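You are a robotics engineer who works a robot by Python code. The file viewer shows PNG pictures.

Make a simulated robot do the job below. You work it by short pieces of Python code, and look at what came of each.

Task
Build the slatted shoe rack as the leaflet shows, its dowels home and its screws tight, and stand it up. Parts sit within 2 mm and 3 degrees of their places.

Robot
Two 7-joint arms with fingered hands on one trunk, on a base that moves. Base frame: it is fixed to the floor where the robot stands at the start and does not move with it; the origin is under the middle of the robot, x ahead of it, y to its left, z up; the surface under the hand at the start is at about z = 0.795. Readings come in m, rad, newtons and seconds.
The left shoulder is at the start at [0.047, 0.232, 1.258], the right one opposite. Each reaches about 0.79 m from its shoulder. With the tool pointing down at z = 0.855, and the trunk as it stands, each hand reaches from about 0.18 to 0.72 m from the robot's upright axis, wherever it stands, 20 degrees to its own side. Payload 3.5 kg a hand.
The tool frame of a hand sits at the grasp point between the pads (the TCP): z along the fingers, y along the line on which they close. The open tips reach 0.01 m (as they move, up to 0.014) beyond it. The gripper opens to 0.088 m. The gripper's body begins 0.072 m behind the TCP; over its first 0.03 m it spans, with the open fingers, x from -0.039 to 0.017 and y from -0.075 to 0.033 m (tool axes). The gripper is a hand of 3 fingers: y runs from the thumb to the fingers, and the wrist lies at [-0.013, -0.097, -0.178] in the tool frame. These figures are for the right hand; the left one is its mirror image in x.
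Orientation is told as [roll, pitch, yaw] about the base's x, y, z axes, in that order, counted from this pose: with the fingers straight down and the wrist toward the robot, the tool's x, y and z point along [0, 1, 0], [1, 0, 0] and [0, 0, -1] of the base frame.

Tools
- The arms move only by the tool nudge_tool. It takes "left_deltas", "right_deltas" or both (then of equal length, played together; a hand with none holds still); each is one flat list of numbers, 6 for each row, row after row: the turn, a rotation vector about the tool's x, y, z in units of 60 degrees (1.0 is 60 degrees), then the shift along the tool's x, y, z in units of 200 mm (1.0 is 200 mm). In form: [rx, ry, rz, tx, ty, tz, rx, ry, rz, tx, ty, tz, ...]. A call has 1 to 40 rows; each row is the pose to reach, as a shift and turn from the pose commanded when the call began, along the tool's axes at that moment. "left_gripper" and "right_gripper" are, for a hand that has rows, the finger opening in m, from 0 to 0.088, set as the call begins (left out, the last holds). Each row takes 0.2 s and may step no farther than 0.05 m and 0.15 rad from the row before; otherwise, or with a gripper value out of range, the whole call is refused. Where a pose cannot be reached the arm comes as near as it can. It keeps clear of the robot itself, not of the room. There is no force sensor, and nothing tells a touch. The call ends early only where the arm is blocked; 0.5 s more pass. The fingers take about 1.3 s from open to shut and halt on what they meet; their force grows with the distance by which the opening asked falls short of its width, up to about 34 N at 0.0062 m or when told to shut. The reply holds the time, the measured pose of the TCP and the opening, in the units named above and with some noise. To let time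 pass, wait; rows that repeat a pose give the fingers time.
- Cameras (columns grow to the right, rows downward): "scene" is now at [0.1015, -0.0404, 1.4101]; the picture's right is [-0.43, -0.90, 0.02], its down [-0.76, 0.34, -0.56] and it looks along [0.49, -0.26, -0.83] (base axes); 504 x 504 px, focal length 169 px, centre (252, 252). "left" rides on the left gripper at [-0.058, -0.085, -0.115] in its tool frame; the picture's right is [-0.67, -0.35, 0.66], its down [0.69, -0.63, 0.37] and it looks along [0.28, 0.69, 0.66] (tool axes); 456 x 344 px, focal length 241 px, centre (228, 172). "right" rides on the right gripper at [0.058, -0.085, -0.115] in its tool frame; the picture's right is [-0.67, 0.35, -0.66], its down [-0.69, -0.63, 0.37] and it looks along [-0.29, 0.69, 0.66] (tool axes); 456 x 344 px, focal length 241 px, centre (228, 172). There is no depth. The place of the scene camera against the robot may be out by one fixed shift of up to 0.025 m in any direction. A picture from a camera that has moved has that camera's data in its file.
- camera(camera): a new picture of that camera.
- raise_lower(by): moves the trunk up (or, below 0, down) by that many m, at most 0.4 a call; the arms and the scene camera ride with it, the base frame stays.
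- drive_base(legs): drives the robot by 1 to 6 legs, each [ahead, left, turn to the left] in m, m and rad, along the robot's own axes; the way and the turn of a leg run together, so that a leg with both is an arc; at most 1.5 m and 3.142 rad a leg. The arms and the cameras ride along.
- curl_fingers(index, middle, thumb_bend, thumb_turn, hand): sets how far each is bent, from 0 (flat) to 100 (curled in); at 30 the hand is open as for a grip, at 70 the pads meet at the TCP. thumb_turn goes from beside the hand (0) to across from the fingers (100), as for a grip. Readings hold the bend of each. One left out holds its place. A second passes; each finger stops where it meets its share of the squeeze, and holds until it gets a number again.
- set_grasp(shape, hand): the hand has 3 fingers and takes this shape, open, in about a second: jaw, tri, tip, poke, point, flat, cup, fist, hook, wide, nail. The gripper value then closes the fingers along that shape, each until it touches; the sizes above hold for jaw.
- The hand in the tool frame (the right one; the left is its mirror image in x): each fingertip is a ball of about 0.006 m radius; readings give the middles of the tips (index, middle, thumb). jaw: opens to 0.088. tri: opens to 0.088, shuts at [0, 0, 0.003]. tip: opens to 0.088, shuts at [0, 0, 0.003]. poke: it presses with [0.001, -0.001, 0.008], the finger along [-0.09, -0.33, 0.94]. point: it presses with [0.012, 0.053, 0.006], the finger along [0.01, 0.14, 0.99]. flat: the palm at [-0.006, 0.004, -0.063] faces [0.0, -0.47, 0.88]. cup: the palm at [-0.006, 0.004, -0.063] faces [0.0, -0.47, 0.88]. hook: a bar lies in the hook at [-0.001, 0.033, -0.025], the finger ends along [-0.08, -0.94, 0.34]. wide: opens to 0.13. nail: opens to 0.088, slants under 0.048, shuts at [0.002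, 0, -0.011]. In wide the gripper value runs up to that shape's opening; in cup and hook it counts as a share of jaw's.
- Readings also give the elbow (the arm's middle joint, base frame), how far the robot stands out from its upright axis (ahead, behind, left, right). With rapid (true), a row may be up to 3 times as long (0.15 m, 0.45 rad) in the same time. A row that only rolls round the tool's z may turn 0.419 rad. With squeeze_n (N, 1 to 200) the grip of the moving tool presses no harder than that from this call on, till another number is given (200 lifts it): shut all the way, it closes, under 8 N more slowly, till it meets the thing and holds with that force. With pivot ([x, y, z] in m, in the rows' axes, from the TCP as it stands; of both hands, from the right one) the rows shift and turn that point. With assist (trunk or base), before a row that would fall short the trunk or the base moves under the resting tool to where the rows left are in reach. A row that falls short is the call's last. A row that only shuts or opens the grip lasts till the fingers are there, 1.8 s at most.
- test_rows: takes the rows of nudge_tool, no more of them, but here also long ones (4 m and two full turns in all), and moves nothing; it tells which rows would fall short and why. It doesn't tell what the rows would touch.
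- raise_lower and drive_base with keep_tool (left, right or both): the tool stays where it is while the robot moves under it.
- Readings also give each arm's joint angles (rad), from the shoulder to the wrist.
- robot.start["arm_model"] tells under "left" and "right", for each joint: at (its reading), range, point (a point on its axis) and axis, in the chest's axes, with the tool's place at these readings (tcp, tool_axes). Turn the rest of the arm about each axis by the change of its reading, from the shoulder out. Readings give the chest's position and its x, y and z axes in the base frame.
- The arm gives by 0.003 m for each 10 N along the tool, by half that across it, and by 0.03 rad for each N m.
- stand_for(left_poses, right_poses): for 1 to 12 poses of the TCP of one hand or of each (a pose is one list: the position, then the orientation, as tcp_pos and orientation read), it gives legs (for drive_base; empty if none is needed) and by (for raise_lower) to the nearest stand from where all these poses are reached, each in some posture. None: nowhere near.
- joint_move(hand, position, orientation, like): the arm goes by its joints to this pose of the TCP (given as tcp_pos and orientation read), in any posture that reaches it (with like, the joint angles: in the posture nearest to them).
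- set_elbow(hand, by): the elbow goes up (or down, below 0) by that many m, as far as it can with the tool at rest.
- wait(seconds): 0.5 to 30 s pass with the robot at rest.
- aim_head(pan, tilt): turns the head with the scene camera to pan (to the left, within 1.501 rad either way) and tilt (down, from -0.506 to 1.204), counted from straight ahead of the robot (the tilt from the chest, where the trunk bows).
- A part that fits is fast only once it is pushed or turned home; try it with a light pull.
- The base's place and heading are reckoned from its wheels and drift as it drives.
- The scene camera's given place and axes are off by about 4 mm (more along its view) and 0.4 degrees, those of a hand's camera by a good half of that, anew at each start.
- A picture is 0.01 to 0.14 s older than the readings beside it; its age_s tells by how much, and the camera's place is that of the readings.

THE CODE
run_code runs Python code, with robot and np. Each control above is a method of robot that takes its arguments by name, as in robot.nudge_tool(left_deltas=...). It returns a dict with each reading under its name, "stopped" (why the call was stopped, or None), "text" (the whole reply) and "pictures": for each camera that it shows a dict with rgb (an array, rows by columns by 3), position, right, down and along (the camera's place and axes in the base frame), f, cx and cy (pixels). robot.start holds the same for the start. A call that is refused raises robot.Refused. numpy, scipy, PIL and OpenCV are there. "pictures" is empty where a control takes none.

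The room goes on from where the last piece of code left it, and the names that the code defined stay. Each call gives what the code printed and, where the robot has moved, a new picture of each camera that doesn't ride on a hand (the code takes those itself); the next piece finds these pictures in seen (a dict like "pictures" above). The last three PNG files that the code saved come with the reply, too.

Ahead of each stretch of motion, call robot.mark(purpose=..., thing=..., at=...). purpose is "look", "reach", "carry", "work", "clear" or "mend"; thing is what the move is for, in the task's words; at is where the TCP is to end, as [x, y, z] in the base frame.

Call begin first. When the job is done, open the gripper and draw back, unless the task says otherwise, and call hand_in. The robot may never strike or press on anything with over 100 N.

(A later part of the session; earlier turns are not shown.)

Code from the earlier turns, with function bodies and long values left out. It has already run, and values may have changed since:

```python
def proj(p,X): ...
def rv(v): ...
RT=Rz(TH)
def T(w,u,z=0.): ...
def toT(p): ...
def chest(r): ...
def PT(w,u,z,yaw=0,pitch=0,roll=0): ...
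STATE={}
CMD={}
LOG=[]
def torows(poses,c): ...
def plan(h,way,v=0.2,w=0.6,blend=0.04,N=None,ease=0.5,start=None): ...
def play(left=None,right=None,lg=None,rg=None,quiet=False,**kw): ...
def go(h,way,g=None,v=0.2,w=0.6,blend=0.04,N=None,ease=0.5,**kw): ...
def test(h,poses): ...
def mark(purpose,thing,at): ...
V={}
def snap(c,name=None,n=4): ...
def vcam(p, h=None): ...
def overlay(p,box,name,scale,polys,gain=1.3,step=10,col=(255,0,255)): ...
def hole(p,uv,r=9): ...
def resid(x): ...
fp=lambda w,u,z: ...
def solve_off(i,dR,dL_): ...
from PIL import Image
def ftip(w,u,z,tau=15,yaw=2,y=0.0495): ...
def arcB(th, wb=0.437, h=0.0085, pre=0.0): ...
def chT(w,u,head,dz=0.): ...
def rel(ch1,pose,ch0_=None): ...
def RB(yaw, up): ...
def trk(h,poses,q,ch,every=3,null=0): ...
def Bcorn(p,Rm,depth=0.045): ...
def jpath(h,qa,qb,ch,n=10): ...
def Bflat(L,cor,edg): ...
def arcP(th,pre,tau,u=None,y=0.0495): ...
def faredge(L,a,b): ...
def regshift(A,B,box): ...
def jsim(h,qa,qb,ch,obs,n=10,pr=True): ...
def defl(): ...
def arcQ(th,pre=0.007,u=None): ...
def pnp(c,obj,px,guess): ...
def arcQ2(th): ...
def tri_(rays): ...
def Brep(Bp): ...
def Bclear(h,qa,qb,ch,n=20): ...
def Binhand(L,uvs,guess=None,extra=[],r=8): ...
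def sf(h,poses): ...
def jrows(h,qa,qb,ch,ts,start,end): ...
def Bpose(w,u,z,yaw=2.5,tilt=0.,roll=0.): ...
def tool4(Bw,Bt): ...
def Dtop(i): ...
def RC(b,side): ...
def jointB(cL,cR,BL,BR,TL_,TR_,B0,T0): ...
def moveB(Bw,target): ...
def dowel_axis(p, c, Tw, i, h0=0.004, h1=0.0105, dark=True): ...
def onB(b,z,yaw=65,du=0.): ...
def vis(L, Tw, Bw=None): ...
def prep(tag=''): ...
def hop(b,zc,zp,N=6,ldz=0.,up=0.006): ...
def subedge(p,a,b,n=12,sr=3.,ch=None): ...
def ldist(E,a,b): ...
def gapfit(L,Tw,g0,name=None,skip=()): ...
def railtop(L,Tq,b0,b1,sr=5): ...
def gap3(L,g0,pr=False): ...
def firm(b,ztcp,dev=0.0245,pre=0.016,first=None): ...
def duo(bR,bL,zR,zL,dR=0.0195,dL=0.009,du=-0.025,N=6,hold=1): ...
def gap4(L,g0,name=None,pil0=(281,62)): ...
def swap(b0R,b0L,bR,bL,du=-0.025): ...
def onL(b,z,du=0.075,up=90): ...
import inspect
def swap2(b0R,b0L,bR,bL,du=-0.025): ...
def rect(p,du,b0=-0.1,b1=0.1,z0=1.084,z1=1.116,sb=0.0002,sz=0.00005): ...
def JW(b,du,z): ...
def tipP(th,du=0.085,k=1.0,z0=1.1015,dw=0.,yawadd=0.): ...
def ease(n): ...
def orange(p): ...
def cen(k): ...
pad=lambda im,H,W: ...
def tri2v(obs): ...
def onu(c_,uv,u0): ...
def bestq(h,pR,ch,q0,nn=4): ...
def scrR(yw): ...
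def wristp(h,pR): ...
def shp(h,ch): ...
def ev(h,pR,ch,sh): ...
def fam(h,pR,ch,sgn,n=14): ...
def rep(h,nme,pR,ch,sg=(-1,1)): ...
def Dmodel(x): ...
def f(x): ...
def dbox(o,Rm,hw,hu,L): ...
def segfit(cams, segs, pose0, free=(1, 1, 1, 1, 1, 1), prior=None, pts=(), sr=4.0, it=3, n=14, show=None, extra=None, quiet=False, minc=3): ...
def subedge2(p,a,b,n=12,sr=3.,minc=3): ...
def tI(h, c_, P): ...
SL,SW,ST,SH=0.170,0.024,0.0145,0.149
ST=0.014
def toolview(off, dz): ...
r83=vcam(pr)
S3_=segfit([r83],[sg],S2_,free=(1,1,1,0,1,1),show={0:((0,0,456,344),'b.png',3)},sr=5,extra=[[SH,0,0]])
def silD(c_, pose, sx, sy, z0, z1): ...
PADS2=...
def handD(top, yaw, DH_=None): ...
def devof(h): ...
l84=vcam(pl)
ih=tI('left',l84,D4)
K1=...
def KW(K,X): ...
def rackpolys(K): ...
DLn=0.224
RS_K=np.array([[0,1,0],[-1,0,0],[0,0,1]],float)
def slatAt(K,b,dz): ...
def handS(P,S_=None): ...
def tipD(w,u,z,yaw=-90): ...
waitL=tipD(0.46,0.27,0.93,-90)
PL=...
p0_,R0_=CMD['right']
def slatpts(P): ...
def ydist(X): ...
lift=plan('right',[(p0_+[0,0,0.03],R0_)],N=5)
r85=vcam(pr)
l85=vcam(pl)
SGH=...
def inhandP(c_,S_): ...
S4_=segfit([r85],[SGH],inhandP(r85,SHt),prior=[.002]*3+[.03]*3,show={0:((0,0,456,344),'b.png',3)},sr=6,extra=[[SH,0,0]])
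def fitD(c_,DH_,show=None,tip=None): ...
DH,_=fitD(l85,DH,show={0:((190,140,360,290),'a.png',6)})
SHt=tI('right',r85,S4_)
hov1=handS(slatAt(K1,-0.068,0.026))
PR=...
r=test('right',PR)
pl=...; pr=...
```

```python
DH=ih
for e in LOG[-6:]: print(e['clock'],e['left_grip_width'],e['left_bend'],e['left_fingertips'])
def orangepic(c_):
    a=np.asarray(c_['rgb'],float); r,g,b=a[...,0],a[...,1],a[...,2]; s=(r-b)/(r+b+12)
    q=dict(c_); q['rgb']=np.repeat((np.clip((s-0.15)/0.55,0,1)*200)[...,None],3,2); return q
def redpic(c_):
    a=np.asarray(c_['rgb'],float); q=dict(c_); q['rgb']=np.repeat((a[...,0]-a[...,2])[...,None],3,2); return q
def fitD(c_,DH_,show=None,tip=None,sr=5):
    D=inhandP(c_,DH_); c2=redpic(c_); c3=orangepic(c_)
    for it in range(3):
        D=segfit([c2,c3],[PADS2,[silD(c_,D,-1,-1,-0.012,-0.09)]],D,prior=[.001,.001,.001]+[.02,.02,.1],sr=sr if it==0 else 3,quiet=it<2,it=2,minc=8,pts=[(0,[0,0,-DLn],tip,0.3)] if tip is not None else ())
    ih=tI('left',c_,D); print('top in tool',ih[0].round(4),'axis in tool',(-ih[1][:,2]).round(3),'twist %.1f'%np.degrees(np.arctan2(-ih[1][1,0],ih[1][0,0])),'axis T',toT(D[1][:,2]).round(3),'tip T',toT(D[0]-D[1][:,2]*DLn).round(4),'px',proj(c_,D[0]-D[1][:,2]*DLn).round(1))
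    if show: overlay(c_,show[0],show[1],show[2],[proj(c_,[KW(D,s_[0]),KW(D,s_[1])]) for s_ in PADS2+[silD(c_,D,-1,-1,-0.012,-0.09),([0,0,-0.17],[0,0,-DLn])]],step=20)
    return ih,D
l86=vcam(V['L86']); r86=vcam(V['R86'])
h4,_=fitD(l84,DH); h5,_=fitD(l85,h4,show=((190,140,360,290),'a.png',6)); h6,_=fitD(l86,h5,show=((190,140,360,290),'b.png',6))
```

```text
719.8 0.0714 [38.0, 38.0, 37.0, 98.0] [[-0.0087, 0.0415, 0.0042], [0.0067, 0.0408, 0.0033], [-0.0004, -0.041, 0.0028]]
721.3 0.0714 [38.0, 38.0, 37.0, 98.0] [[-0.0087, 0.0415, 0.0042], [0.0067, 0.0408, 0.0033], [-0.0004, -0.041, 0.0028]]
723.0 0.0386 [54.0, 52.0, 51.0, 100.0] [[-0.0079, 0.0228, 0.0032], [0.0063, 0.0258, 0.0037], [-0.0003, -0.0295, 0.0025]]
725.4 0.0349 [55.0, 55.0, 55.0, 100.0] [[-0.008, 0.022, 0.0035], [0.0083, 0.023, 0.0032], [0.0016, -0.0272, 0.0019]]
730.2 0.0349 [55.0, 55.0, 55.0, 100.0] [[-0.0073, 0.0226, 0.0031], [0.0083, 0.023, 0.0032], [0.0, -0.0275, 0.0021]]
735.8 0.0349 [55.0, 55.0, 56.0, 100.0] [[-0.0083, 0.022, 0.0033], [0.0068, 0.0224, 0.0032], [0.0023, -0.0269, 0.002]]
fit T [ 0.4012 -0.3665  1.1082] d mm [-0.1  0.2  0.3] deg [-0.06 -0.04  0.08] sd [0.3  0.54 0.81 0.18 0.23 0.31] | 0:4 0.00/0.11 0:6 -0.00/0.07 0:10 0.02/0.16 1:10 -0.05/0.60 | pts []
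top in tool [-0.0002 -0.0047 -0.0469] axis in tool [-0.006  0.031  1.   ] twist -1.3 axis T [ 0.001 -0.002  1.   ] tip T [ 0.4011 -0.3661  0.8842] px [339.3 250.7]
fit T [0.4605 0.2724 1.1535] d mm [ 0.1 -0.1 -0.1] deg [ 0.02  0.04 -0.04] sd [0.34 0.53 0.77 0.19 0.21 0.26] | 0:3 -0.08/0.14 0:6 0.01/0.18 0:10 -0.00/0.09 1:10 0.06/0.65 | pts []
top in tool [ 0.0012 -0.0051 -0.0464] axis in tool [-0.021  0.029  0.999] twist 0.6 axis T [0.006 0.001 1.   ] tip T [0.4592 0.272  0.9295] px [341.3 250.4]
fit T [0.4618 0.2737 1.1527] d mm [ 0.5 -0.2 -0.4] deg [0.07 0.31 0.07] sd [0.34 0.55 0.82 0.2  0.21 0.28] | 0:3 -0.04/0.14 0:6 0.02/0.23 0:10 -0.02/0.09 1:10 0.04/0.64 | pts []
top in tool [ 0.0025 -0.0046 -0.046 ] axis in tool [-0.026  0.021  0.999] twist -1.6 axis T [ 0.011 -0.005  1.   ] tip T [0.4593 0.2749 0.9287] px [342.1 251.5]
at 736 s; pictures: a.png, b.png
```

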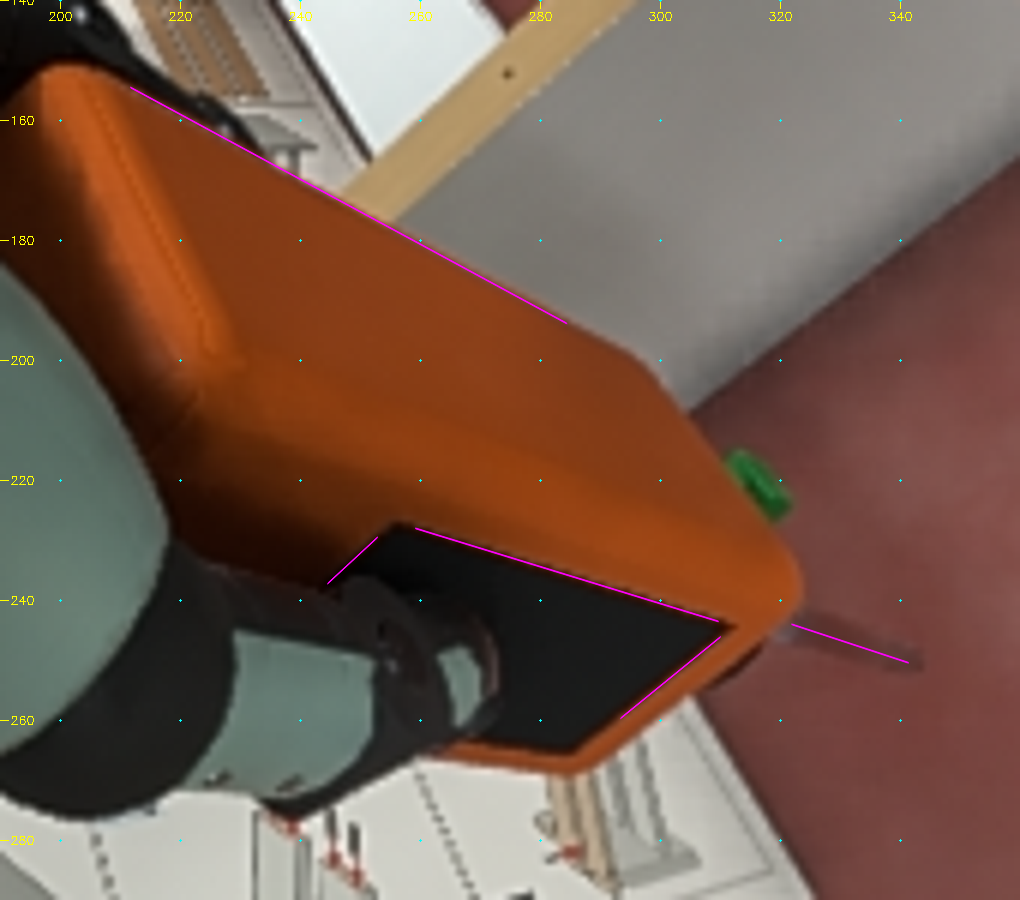

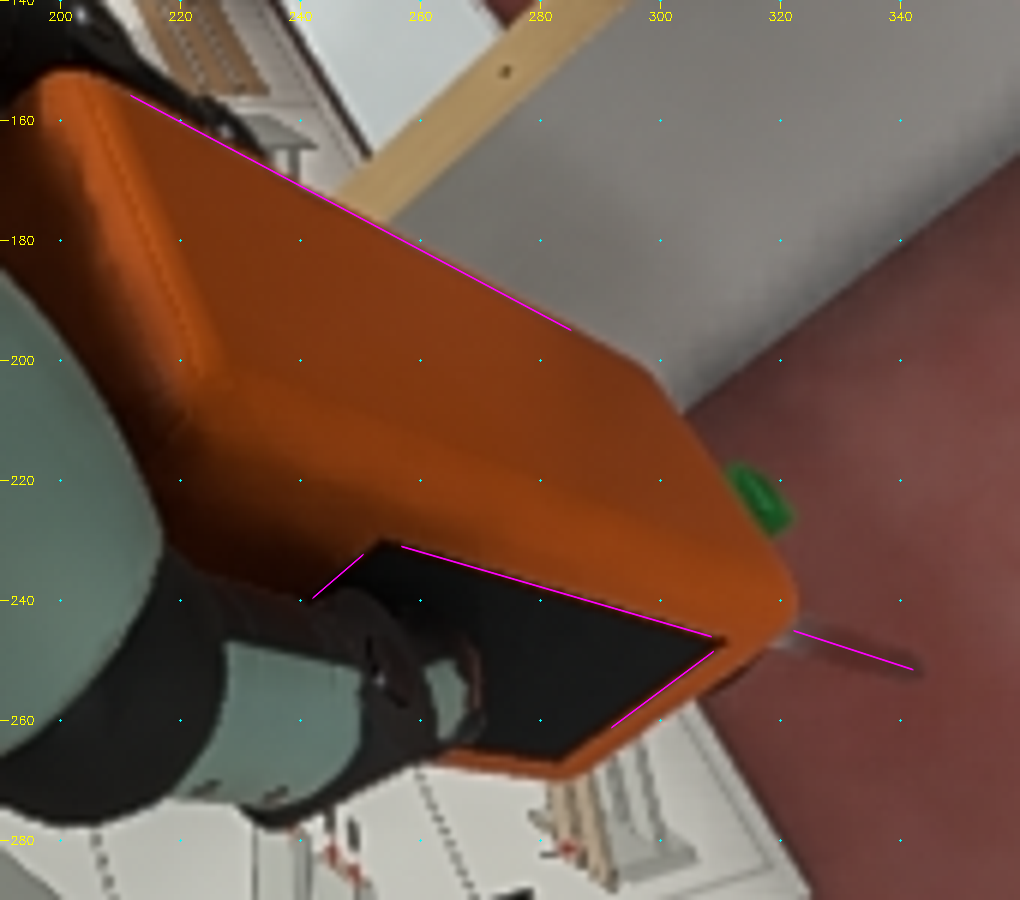

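```python
DH=h6
def rel_report(tag,K,S,b):
    out=[]
    for nme,sx in(('A',-1),('B',1)):
        X=K[1].T@(KW(S,[sx*SH,0,-ST])-K[0])-np.array([b,-sx*SH,0]); out.append(X)
    n=K[1].T@S[1][:,2]
    print(tag,'A hole off (w,u,z) mm',(out[0]*1e3).round(2),'B',(out[1]*1e3).round(2),'roll deg %.2f'%np.degrees(n[0])); return np.array(out)
def holes_at(c_,K,Xs,r=4,maxd=4):
    out=[]
    for X in Xs:
        uv=proj(c_,KW(K,X))
        if 4<uv[0]<452 and 4<uv[1]<340:
            h=hole(c_,uv,r+2); h=hole(c_,h,r)
            if np.linalg.norm(h-uv)<maxd: out.append((0,X,h,0.2))
    return out
RK=[([0.0,0.158,0],[0.09,0.158,0],8),([-0.005,0.14,0],[0.09,0.14,0],10),([0.095,0.142,0],[0.095,0.156,0],4),([0.095,0.14,-0.01],[0.095,0.14,-0.09],6),
    ([-0.075,0.12,-0.1123],[-0.075,-0.13,-0.1123],14),([-0.017,0.10,-0.1123],[-0.017,0.0,-0.1123],8),([-0.072,-0.14,-0.1123],[-0.035,-0.14,-0.1123],6),([-0.072,0.14,-0.1123],[-0.025,0.14,-0.1123],6),([-0.095,-0.14,-0.16],[-0.095,-0.14,-0.135],4),([-0.075,0.12,-0.1303],[-0.075,-0.10,-0.1303],12)]
print([proj(r86,KW(K1,X)).round(1) for X in([0,0.149,0],[0.068,0.149,0],[0,-0.149,0])])
pts=[(0,[0,0.149,0],hole(r86,(86.5,36.5),4),0.2),(0,[0.068,0.149,0],hole(r86,(140.5,19),4),0.2),(0,[0,-0.149,0],hole(r86,(310,263),2.5),0.3)]
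KR=segfit([r86],[[]],K1,free=(1,1,1,0,0,1),pts=pts,it=1)
KR=segfit([r86],[RK],KR,pts=pts,prior=[.01]*3+[.006,.006,.1],sr=3,show={0:((0,0,456,344),'a.png',3)})
SGH=[([-0.12,SW,0],[-0.03,SW,0]),([0.10,SW,0],[0.165,SW,0],6),([-0.10,-SW,0],[-0.02,-SW,0]),([0.06,-SW,0],[0.10,-SW,0],5),([SL,0.02,0],[SL,0.005,0],5),([-0.09,-SW,-ST],[-0.02,-SW,-ST],8),([0.05,-SW,-ST],[0.10,-SW,-ST],5)]
SR=segfit([r86],[SGH],inhandP(r86,SHt),prior=[.002]*3+[.03]*3,sr=4,show={0:((250,230,400,344),'b.png',6)},extra=[[SH,0,0]])
eR=rel_report('right',KR,SR,-0.068)
LK=[([-0.03,0.158,0],[0.02,0.158,0],8),([-0.025,0.14,0],[0.02,0.14,0],8),([-0.095,0.158,-0.01],[-0.095,0.158,-0.16],10),([-0.09,0.158,-0.17],[0.0,0.158,-0.17],8),([0.095,-0.14,-0.01],[0.095,-0.14,-0.12],6),([0.017,-0.13,-0.1123],[0.017,-0.02,-0.1123],8),([0.075,-0.13,-0.1123],[0.075,0.0,-0.1123],8),([0.0,-0.14,0],[0.09,-0.14,0],8)]
KL=segfit([l86],[LK],K1,pts=[(0,[0,0.149,0],hole(l86,(274.3,152),3),0.2)],prior=[.01]*3+[.006,.006,.1],sr=4)
LS=[([-0.165,-SW,0],[-0.03,-SW,0]),([-0.165,SW,0],[-0.05,SW,0]),([-SL,-0.021,0],[-SL,0.021,0],8),([-SL,-0.021,-ST],[-SL,0.021,-ST],8),([-SL,-SW,-0.002],[-SL,-SW,-0.012],3)]
SLf=segfit([l86],[LS],(KL[0]+KL[1]@KR[1].T@(SR[0]-KR[0]),KL[1]@KR[1].T@SR[1]),prior=[.004]*3+[.01]*3,sr=4,show={0:((220,20,380,200),'c.png',5)},extra=[[-SH,0,0]])
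eL=rel_report('left ',KL,SLf,-0.068)
```

```text
[array([84.8, 35.2]), array([139.6,  16.8]), array([311. , 262.8])]
fit T [ 0.4333 -0.0134  0.9644] d mm [ 1.3 -0.2 -2.3] deg [ 0.    0.   -0.44] sd [0.26 0.18 0.26 0.09] |  | pts [[-0.1, -0.0], [0.1, 0.1], [0.1, -0.1]]
fit T [ 0.4329 -0.0137  0.9649] d mm [-0.3 -0.4  0.5] deg [-0.07  0.02  0.05] sd [0.18 0.13 0.21 0.08 0.09 0.05] | 0:8 -0.03/0.23 0:10 0.12/0.10 0:4 -0.11/0.04 0:6 0.24/0.50 0:14 0.26/0.28 0:8 -1.39/0.03 0:6 0.05/0.75 0:4 0.10/0.30 0:3 0.12/0.59 0:12 -0.09/0.06 | pts [[-0.0, 0.2], [0.2, 0.2], [0.7, 0.2]]
fit T [ 0.3644 -0.0058  1.0054] d mm [ 0.8  0.9 -0.9] deg [-1.04  0.25 -0.79] sd [0.13 0.92 0.25 0.12 0.19 0.08] | 0:14 -0.00/0.33 0:6 0.01/0.51 0:14 0.00/0.04 0:5 -0.00/0.04 0:5 -0.01/0.04 0:8 -0.05/0.07 0:5 0.09/0.04 | pts []
right A hole off (w,u,z) mm [ 0.07  3.94 22.96] B [-1.83  4.03 30.11] roll deg 0.23
fit T [ 0.4335 -0.0087  0.9739] d mm [1.5 4.5 7.1] deg [-1.09  0.09 -0.63] sd [0.49 0.44 0.59 0.07 0.22 0.11] | 0:8 0.07/0.08 0:8 -0.13/0.21 0:10 0.31/0.69 0:8 -0.15/0.15 0:6 1.01/0.04 0:8 -0.98/0.70 0:8 -0.38/0.19 0:8 0.30/0.48 | pts [[-0.6, 0.7]]
fit T [ 0.3652 -0.0041  1.0075] d mm [ 0.1 -4.2 -6.9] deg [1.09 0.28 0.7 ] sd [0.31 0.78 1.82 0.81 0.57 0.15] | 0:14 0.01/0.05 0:14 0.06/0.14 0:8 0.22/0.05 0:8 -0.99/0.58 0:3 0.20/0.05 | pts []
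left  A hole off (w,u,z) mm [-1.52  0.14 18.8 ] B [ 0.27  0.15 20.36] roll deg 0.55
at 736 s; pictures: a.png, b.png, c.png
```

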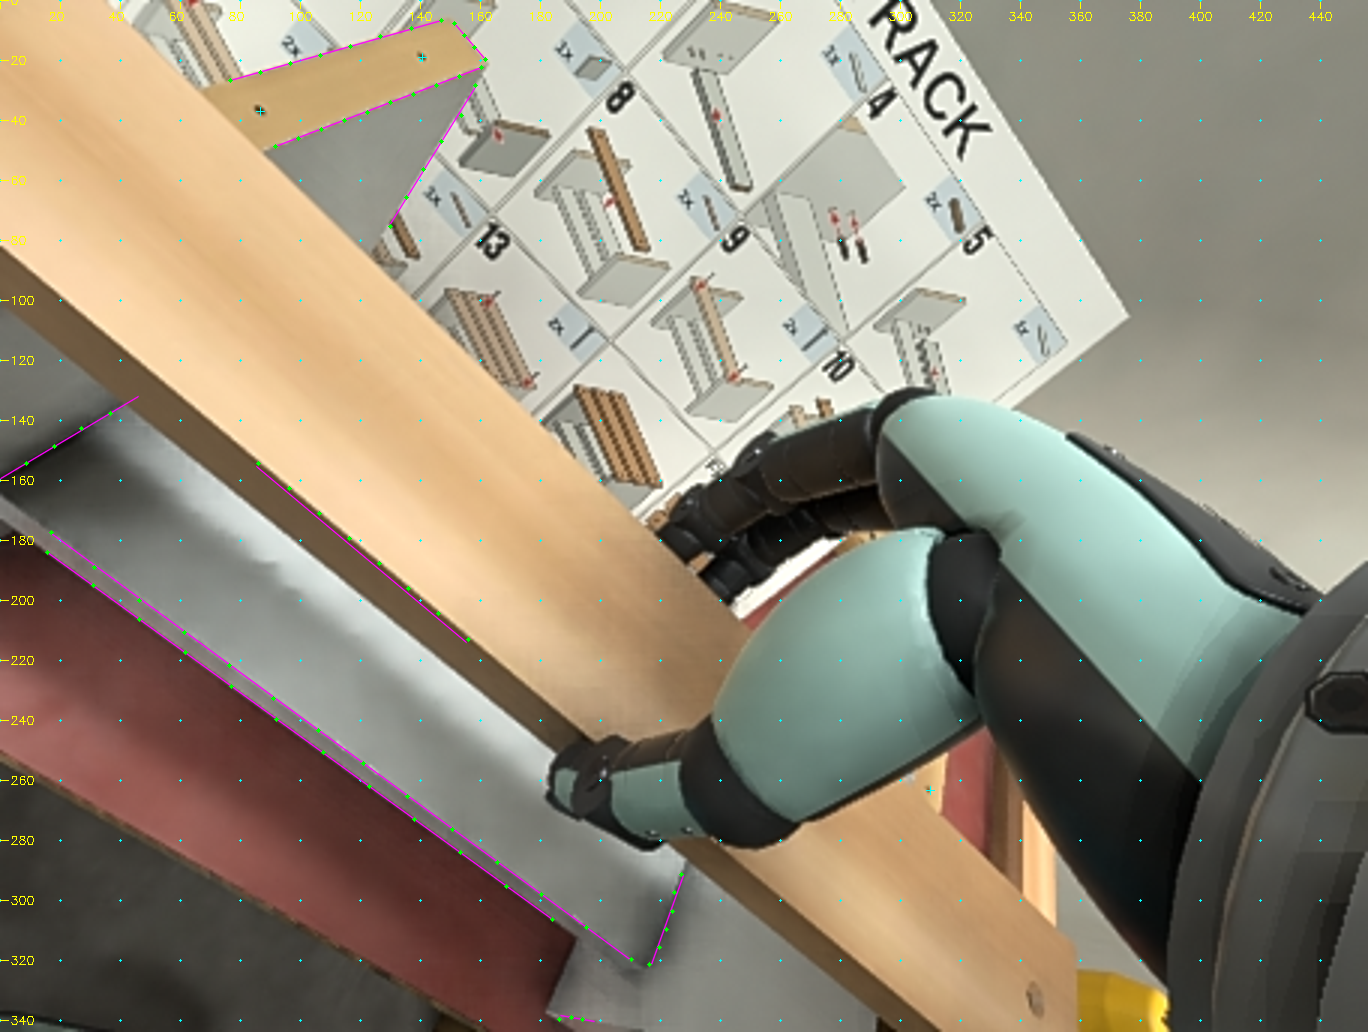

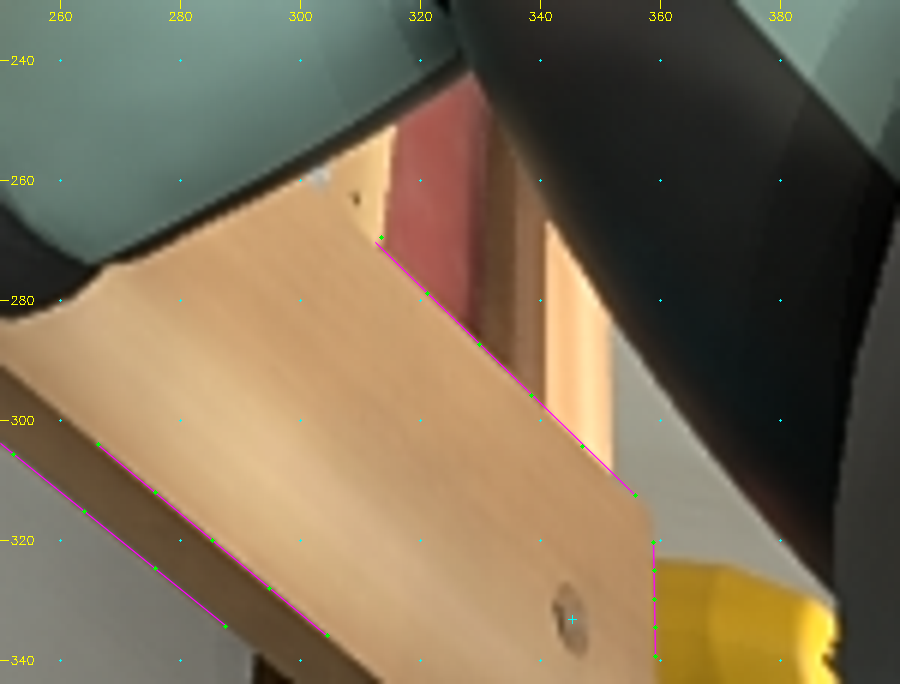

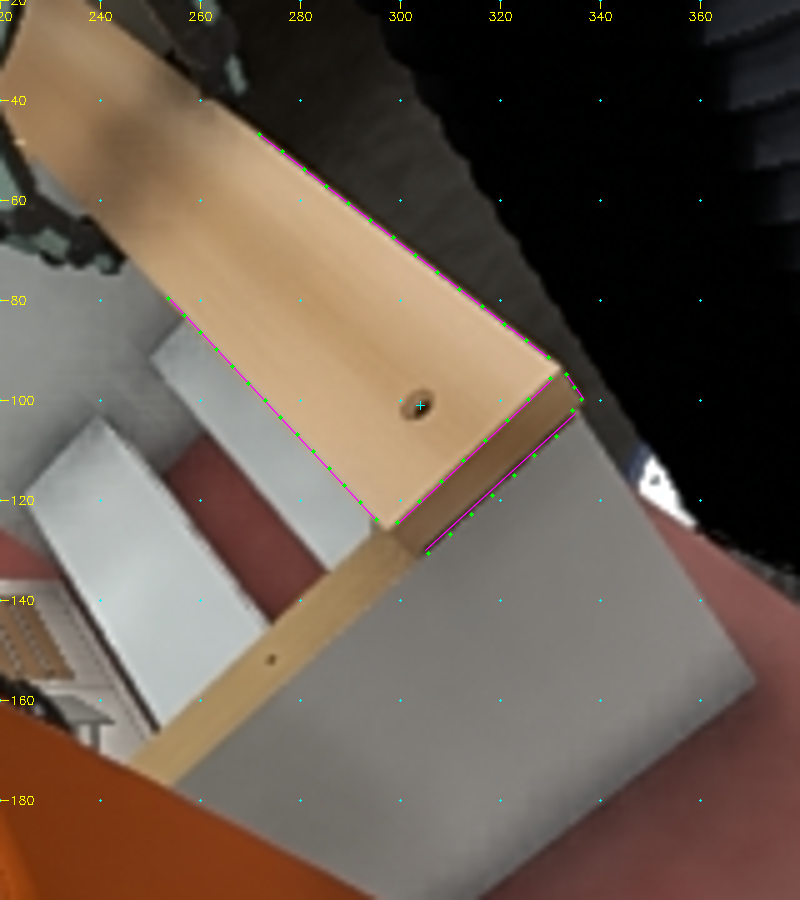

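```python
def recam(c_,Kseen,Kref):
    # the camera moved so that the rack, seen at Kseen, comes to Kref
    M=Kref[1]@Kseen[1].T; q=dict(c_); q['position']=Kref[0]+M@(np.array(c_['position'])-Kseen[0])
    for k in('right','down','along'): q[k]=M@np.array(c_[k])
    return q
RK=[s_ for i,s_ in enumerate(RK) if i not in(5,)]; RK[6]=([-0.072,0.14,-0.1123],[-0.04,0.14,-0.1123],5)
KR=segfit([r86],[RK],KR,pts=pts,prior=[.01]*3+[.006,.006,.1],sr=3)
LK5=[([-0.09,0.158,0],[0.02,0.158,0],12),([-0.09,0.14,0],[0.02,0.14,0],12),([-0.095,0.142,0],[-0.095,0.156,0],4),([-0.095,0.158,-0.01],[-0.095,0.158,-0.16],10),([-0.09,0.158,-0.17],[0.0,0.158,-0.17],8),([0.095,-0.14,-0.01],[0.095,-0.14,-0.12],6),([-0.095,-0.14,-0.01],[-0.095,-0.14,-0.16],8),([-0.075,-0.13,-0.1123],[-0.075,0.01,-0.1123],8),([-0.017,-0.13,-0.1123],[-0.017,0.01,-0.1123],8),([0.075,-0.13,-0.1123],[0.075,0.0,-0.1123],8),([-0.09,-0.14,0],[0.09,-0.14,0],12)]
pL=[(0,[0,0.149,0],hole(l85,(274.6,152.2),3),0.2),(0,[-0.068,0.149,0],hole(l85,(314.5,115.8),3),0.2)]
KL5=segfit([l85],[[]],K1,pts=pL+[(0,[-0.095,0.158,-0.17],(371,156.3),0.5),(0,[-0.095,-0.158,0],(241,29),0.7),(0,[0.095,-0.158,0],(184,98.5),0.7)],prior=[.01]*3+[.01,.01,.1],it=1)
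KL5=segfit([l85],[LK5],KL5,pts=pL,prior=[.01]*3+[.01,.01,.1],sr=2.5,show={0:((170,20,390,220),'a.png',5)})
```

```text
fit T [ 0.4329 -0.0138  0.9648] d mm [-0.  -0.1 -0. ] deg [0.04 0.01 0.03] sd [0.18 0.13 0.2  0.08 0.09 0.05] | 0:8 -0.04/0.21 0:10 0.12/0.10 0:4 -0.01/0.07 0:6 0.15/0.50 0:14 0.13/0.28 0:6 0.13/0.73 0:4 0.17/0.24 0:3 0.09/0.59 0:12 -0.13/0.08 | pts [[-0.0, 0.3], [0.1, 0.3], [0.6, 0.2]]
fit T [ 0.4345 -0.0156  0.9647] d mm [ 2.6 -2.4 -2. ] deg [-0.26 -0.13 -0.02] sd [0.49 0.93 1.1  0.19 0.25 0.19] |  | pts [[0.1, 0.0], [-0.1, -0.0], [0.2, 0.3], [-0.3, 0.0], [0.1, -0.4]]
fit T [ 0.4344 -0.0137  0.9665] d mm [-0.1  1.8  1.7] deg [0.08 0.03 0.01] sd [0.15 0.25 0.29 0.05 0.08 0.04] | 0:12 -0.15/0.14 0:12 0.01/0.17 0:4 -0.04/0.05 0:10 0.00/0.41 0:8 0.09/0.03 0:6 0.30/0.07 0:8 -0.15/0.11 0:8 -0.05/0.07 0:8 0.10/0.10 0:8 0.01/0.13 0:12 0.01/0.18 | pts [[0.1, 0.2], [0.2, -0.2]]
at 736 s; pictures: a.png
```

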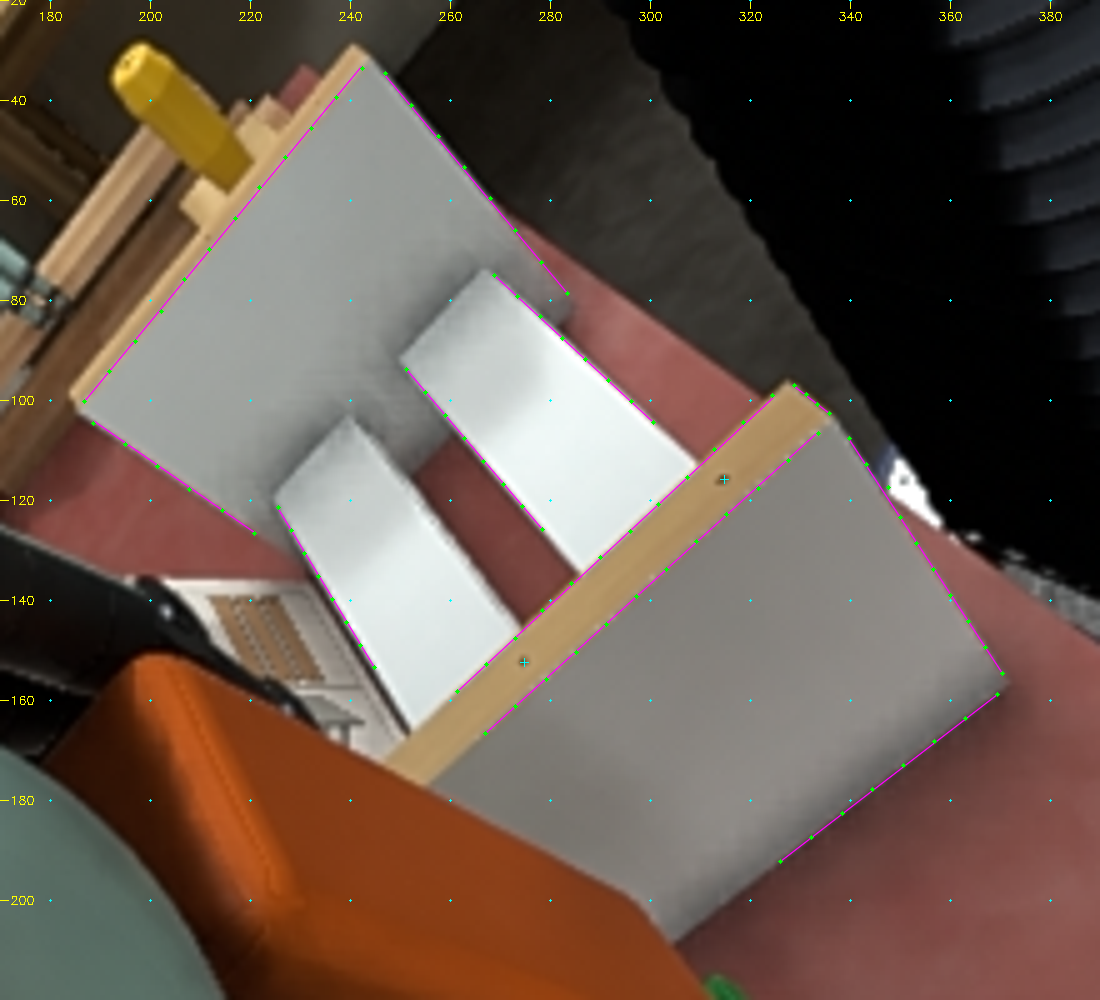

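```python
KREF=(T(0.4329,-0.0138,0.9655),RT@rv([0,0,np.radians(-2.9)]))
print(np.degrees(np.arctan2(*toT(KR[1][:,0])[[1,0]])),np.degrees(np.arctan2(*toT(KL5[1][:,0])[[1,0]])))
LK=[([-0.03,0.158,0],[0.02,0.158,0],8),([-0.025,0.14,0],[0.02,0.14,0],8),([-0.095,0.158,-0.02],[-0.095,0.158,-0.16],10),([-0.09,0.158,-0.17],[0.0,0.158,-0.17],8),([0.095,-0.14,-0.01],[0.095,-0.14,-0.12],6),([-0.017,-0.13,-0.1123],[-0.017,0.01,-0.1123],8),([0.075,-0.13,-0.1123],[0.075,0.0,-0.1123],8),([0.03,-0.14,0],[0.09,-0.14,0],6)]
def regL(c_,K,segs=None,pts=(),show=None):
    return segfit([c_],[segs or LK],K,pts=pts,prior=[.0005]*3+[.002]*3,sr=2.5,show=show)
KL=regL(l86,KL5,pts=[(0,[0,0.149,0],hole(l86,(274.3,152),3),0.2)])
cRk=recam(r86,KR,KREF); cLk=recam(l86,KL,KREF)
LS=[([-0.165,-SW,0],[-0.03,-SW,0]),([-0.165,SW,0],[-0.05,SW,0]),([-SL,-0.021,0],[-SL,0.021,0],8),([-SL,-SW,-0.002],[-SL,-SW,-0.012],3)]
SGH[1]=([0.115,SW,0],[0.165,SW,0],6)
S0_=(KREF[0]+KREF[1]@KR[1].T@(SR[0]-KR[0]),KREF[1]@KR[1].T@SR[1])
SJ=segfit([cRk,cLk],[SGH,LS],S0_,prior=[.004]*3+[.02]*3,sr=4,show={1:((220,20,380,200),'c.png',5)},extra=[[-SH,0,0]])
eJ=rel_report('joint',KREF,SJ,-0.068)
```

```text
-2.893495335162405 -2.5374287563513915
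fit T [ 0.4346 -0.0132  0.9662] d mm [ 0.2  0.5 -0.3] deg [0.03 0.1  0.04] sd [0.17 0.23 0.3  0.05 0.09 0.05] | 0:8 -0.11/0.05 0:8 0.04/0.14 0:10 0.01/0.39 0:8 0.01/0.03 0:6 0.11/0.05 0:8 0.01/0.14 0:8 0.00/0.10 0:6 0.00/0.09 | pts [[0.2, -0.0]]
fit T [ 0.3638 -0.0045  1.0073] d mm [-0.7  1.4  1.2] deg [0.19 0.82 0.1 ] sd [0.06 0.17 0.09 0.03 0.13 0.03] | 0:14 0.13/0.44 0:6 0.09/0.09 0:14 0.00/0.06 0:5 0.20/0.05 0:5 -0.01/0.10 0:8 -0.51/0.07 0:5 -0.20/0.05 1:14 0.00/0.05 1:14 0.20/0.13 1:8 -0.00/0.05 1:3 0.10/0.05 | pts []
joint A hole off (w,u,z) mm [-1.05  5.47 24.44] B [-2.52  5.55 31.08] roll deg 1.04
at 736 s; pictures: c.png
```

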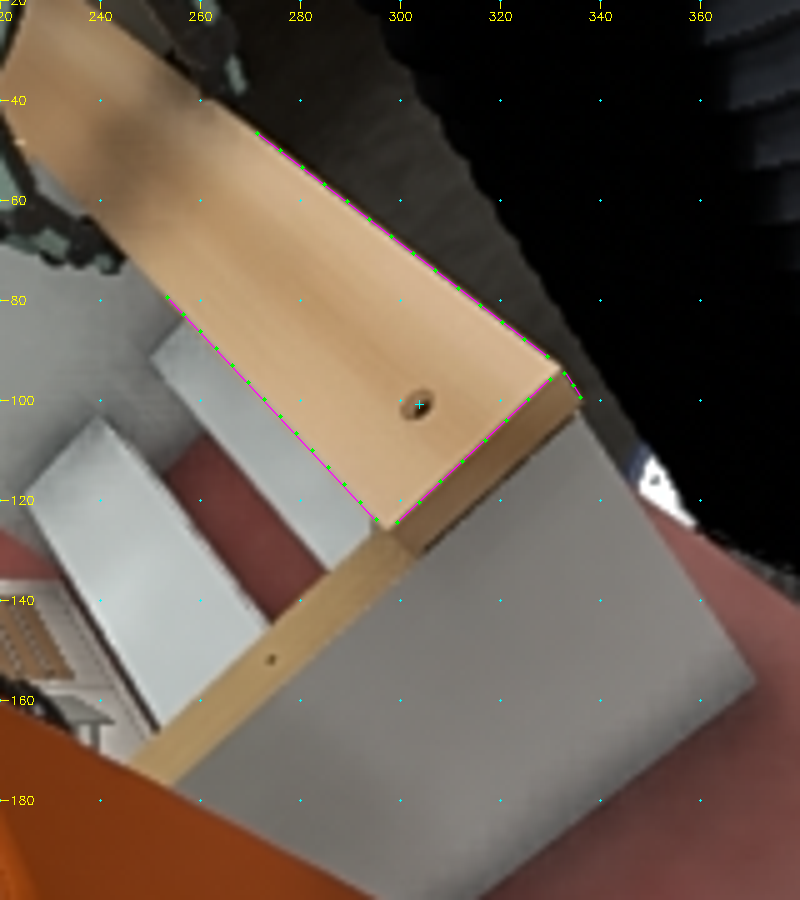

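```python
def moveS(Sc,St,h='right',fr=1.0):
    M=St[1]@Sc[1].T; p_,R_=CMD[h]; return (St[0]+M@(p_-Sc[0]),M@R_)
SJ2=(SJ[0],rv(KREF[1][:,1]*np.radians(-0.4))@SJ[1]); rel_report('',KREF,SJ2,-0.068)
tg_=moveS(SJ2,slatAt(KREF,-0.068,0.003))
mark('carry','first slat',tg_[0])
go('right',[tg_],N=5)
def rackR(c_,K,segs,hs,show=None):
    pts=holes_at(c_,K,hs,r=3,maxd=5)
    K=segfit([c_],[[]],K,free=(1,1,1,0,0,1),pts=pts,it=1,quiet=True,prior=[.002]*3+[.01]*3)
    return segfit([c_],[segs],K,pts=pts,prior=[.005]*3+[.004,.004,.1],sr=3,show=show)
pr=snap('right','R87',n=10); pl=snap('left','L87',n=10); r87=vcam(pr); l87=vcam(pl)
KR=rackR(r87,KR,RK,[[0,0.149,0],[0.068,0.149,0],[0,-0.149,0]],show={0:((0,0,456,344),'a.png',3)})
KL=regL(l87,KL,pts=holes_at(l87,KL,[[0,0.149,0]],r=3))
cRk=recam(r87,KR,KREF); cLk=recam(l87,KL,KREF)
SJ=segfit([cRk,cLk],[SGH,LS],slatAt(KREF,-0.068,0.003),prior=[.004]*3+[.02]*3,sr=4,show={1:((220,20,380,200),'c.png',5),0:((250,230,400,344),'b.png',6)},extra=[[-SH,0,0],[SH,0,0]])
eJ=rel_report('joint',KREF,SJ,-0.068)
```

```text
A hole off (w,u,z) mm [-0.93  5.47 24.44] B [-2.44  5.55 31.07] roll deg 0.64
right t=737.1 T [ 0.3643 -0.0171  0.9786] rpy [ 1.  -0.1 -2.7] dev mm [-2.1  2.6  0.3] deg [-0.31 -0.11  0.24] grip 0.0404 elb [ 0.38 -0.27  1.27] q [ 2.16  0.26 -1.57  1.88  1.95 -1.88  2.91] 
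fit T [ 0.4327 -0.0147  0.9645] d mm [-0.4 -0.6  0.1] deg [ 0.18 -0.08  0.25] sd [0.19 0.22 0.14 0.09 0.1  0.07] | 0:9 0.02/0.09 0:6 0.04/0.11 0:14 0.25/0.27 0:6 -0.31/0.87 0:3 0.32/0.14 0:12 -0.21/0.04 | pts [[-0.1, 0.3], [0.0, 0.1]]
fit T [ 0.4345 -0.0131  0.9661] d mm [-0.1  0.1 -0.1] deg [0.01 0.03 0.08] sd [0.17 0.23 0.29 0.05 0.09 0.05] | 0:8 -0.10/0.07 0:8 0.05/0.11 0:10 0.01/0.39 0:8 -0.01/0.05 0:6 0.10/0.00 0:8 0.01/0.16 0:8 0.00/0.11 0:6 -0.07/0.13 | pts []
fit T [ 0.3641 -0.0109  0.9827] d mm [-0.9 -0.5  0.2] deg [-0.27 -0.25 -0.08] sd [0.06 0.17 0.1  0.03 0.13 0.03] | 0:14 0.08/0.23 0:6 0.04/0.10 0:14 0.00/0.05 0:5 0.01/0.00 0:5 -0.03/0.10 0:8 -0.20/0.04 0:5 0.01/0.05 1:14 0.11/0.05 1:14 0.01/0.11 1:8 -0.01/0.03 1:3 0.08/0.09 | pts []
joint A hole off (w,u,z) mm [-0.63 -0.6   2.5 ] B [-1.03 -0.6   3.85] roll deg -0.26
at 737 s; pictures: scene, a.png, c.png, b.png
```

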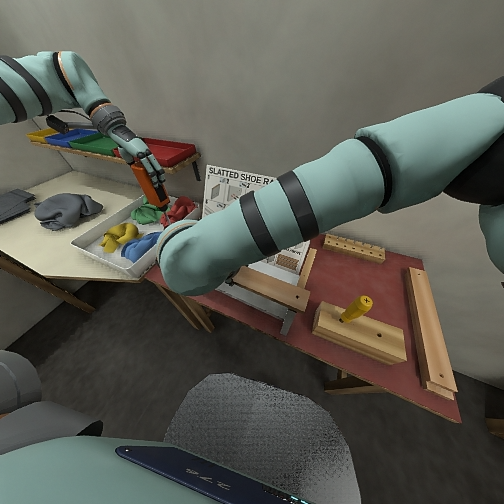

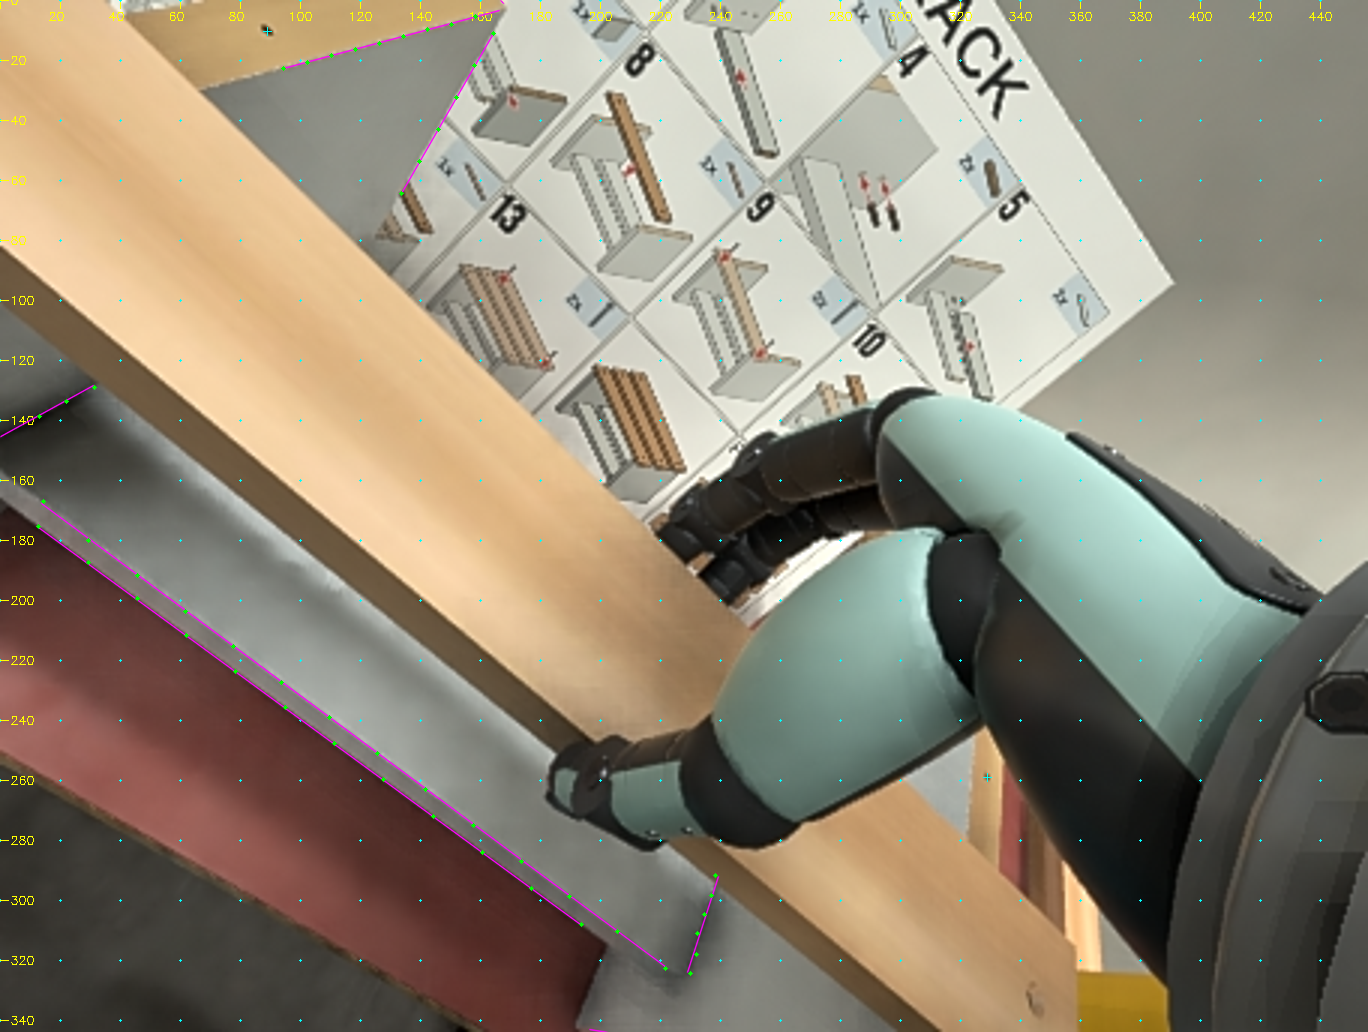

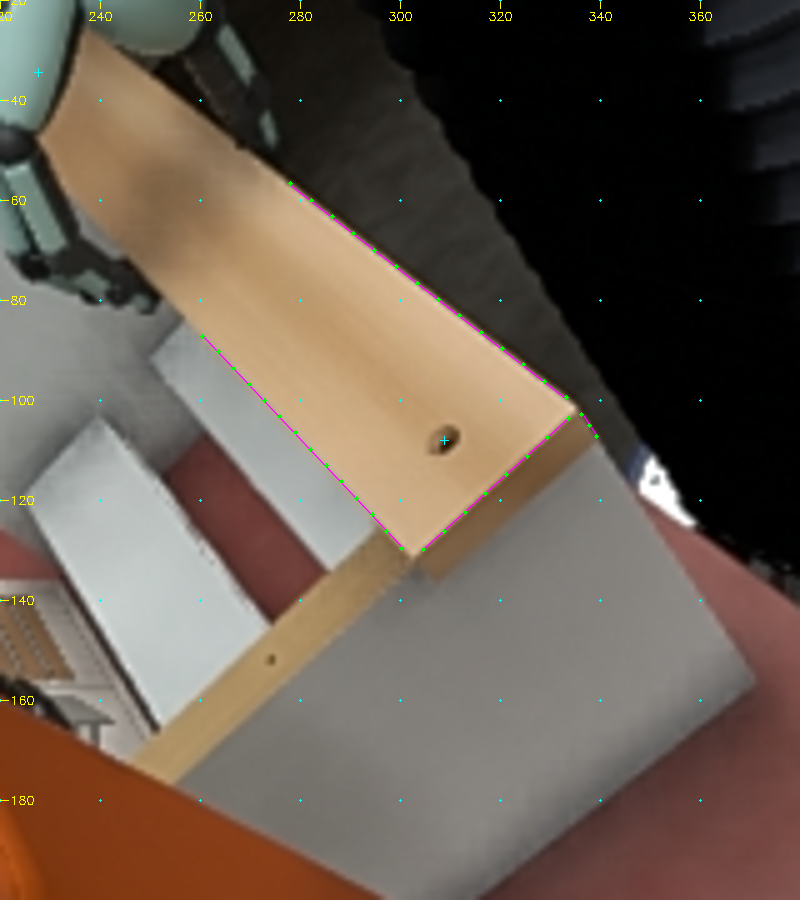

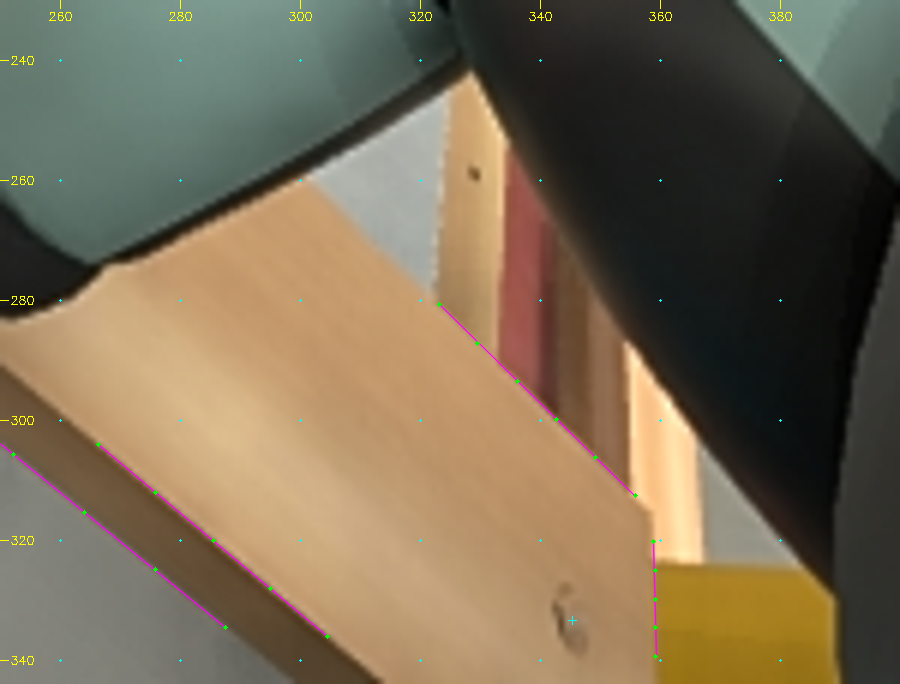

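```python
tg_=moveS(SJ,slatAt(KREF,-0.068,-0.0003))
go('right',[tg_],N=3)
RK2=RK+[([-0.02,-0.14,0],[0.02,-0.14,0],6),([-0.025,-0.158,0],[0.0,-0.158,0],5)]
def meas_slat(tag,b,rsegs,rh,lsegs,lh,SGr,SGl,dz=0.,free=(1,1,1,1,1,1),show=True):
    global KR,KL,cRk,cLk
    pr=snap('right','R'+tag,n=10); pl=snap('left','L'+tag,n=10); r_=vcam(pr); l_=vcam(pl)
    KR=rackR(r_,KR,rsegs,rh,show={0:((0,0,456,344),'a.png',3)} if show else None)
    KL=regL(l_,KL,segs=lsegs,pts=holes_at(l_,KL,lh,r=3))
    cRk=recam(r_,KR,KREF); cLk=recam(l_,KL,KREF)
    S=segfit([cRk,cLk],[SGr,SGl],slatAt(KREF,b,dz),free=free,prior=[.004]*3+[.02]*3,sr=4,show={1:((180,20,380,220),'c.png',5),0:((250,230,400,344),'b.png',6)} if show else None,extra=[[-SH,0,0],[SH,0,0]])
    return S,rel_report('joint',KREF,S,b)
SJ,eJ=meas_slat('88',-0.068,RK2,[[0,0.149,0],[0,-0.149,0]],LK,[[0,0.149,0]],SGH,LS,show=False)
S_=segfit([cRk,cLk],[SGH,LS],slatAt(KREF,-0.068,0),free=(1,1,0,0,0,1),sr=3); rel_report('flat',KREF,S_,-0.068)
```

```text
right t=737.9 T [ 0.3648 -0.0164  0.9758] rpy [ 1.2  0.2 -2.6] dev mm [-2.5  2.9  1. ] deg [-0.4  -0.08  0.28] grip 0.0404 elb [ 0.38 -0.27  1.27] q [ 2.15  0.26 -1.57  1.88  1.93 -1.87  2.91] 
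fit T [ 0.4317 -0.0142  0.9649] d mm [-0.5 -0.3  0.3] deg [-0.08 -0.06 -0.02] sd [0.28 0.25 0.13 0.09 0.14 0.06] | 0:8 0.10/0.12 0:6 0.19/0.15 0:14 0.20/0.30 0:5 0.70/0.79 0:4 0.05/0.35 0:12 -0.20/0.04 0:6 0.06/0.35 0:5 -0.09/0.13 | pts [[-0.0, 0.4]]
fit T [ 0.4345 -0.0132  0.9661] d mm [ 0.  -0.1  0. ] deg [ 0.    0.01 -0.03] sd [0.17 0.22 0.28 0.05 0.08 0.05] | 0:8 -0.05/0.05 0:8 0.05/0.12 0:10 0.01/0.40 0:8 -0.00/0.04 0:6 0.10/0.04 0:8 0.00/0.15 0:8 0.00/0.11 0:6 -0.01/0.08 | pts []
fit T [ 0.3651 -0.01    0.9802] d mm [0.2 0.3 0.7] deg [ 0.04  0.34 -0.04] sd [0.06 0.18 0.1  0.03 0.13 0.03] | 0:14 0.09/0.09 0:6 0.06/0.21 0:14 -0.00/0.05 0:5 0.20/0.05 0:5 -0.10/0.17 0:8 -0.40/0.05 0:5 -0.10/0.04 1:14 0.06/0.14 1:14 0.01/0.10 1:8 0.02/0.06 1:3 -0.41/0.05 | pts []
joint A hole off (w,u,z) mm [0.16 0.32 0.81] B [-0.04  0.32  0.68] roll deg 0.34
fit T [ 0.3655 -0.0108  0.9795] d mm [ 0.5 -0.5  0. ] deg [ 0.    0.   -0.02] sd [0.04 0.15 0.03] | 0:14 -0.21/0.10 0:6 0.00/0.17 0:14 -0.11/0.08 0:5 0.20/0.05 0:5 -0.41/0.24 0:8 -0.31/0.09 0:5 0.10/0.04 1:14 0.50/0.13 1:14 0.30/0.08 1:8 -0.08/0.05 1:3 -0.99/0.09 | pts []
flat A hole off (w,u,z) mm [ 0.61 -0.43  0.  ] B [ 0.51 -0.43  0.  ] roll deg 0.00
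at 738 s; pictures: scene
```

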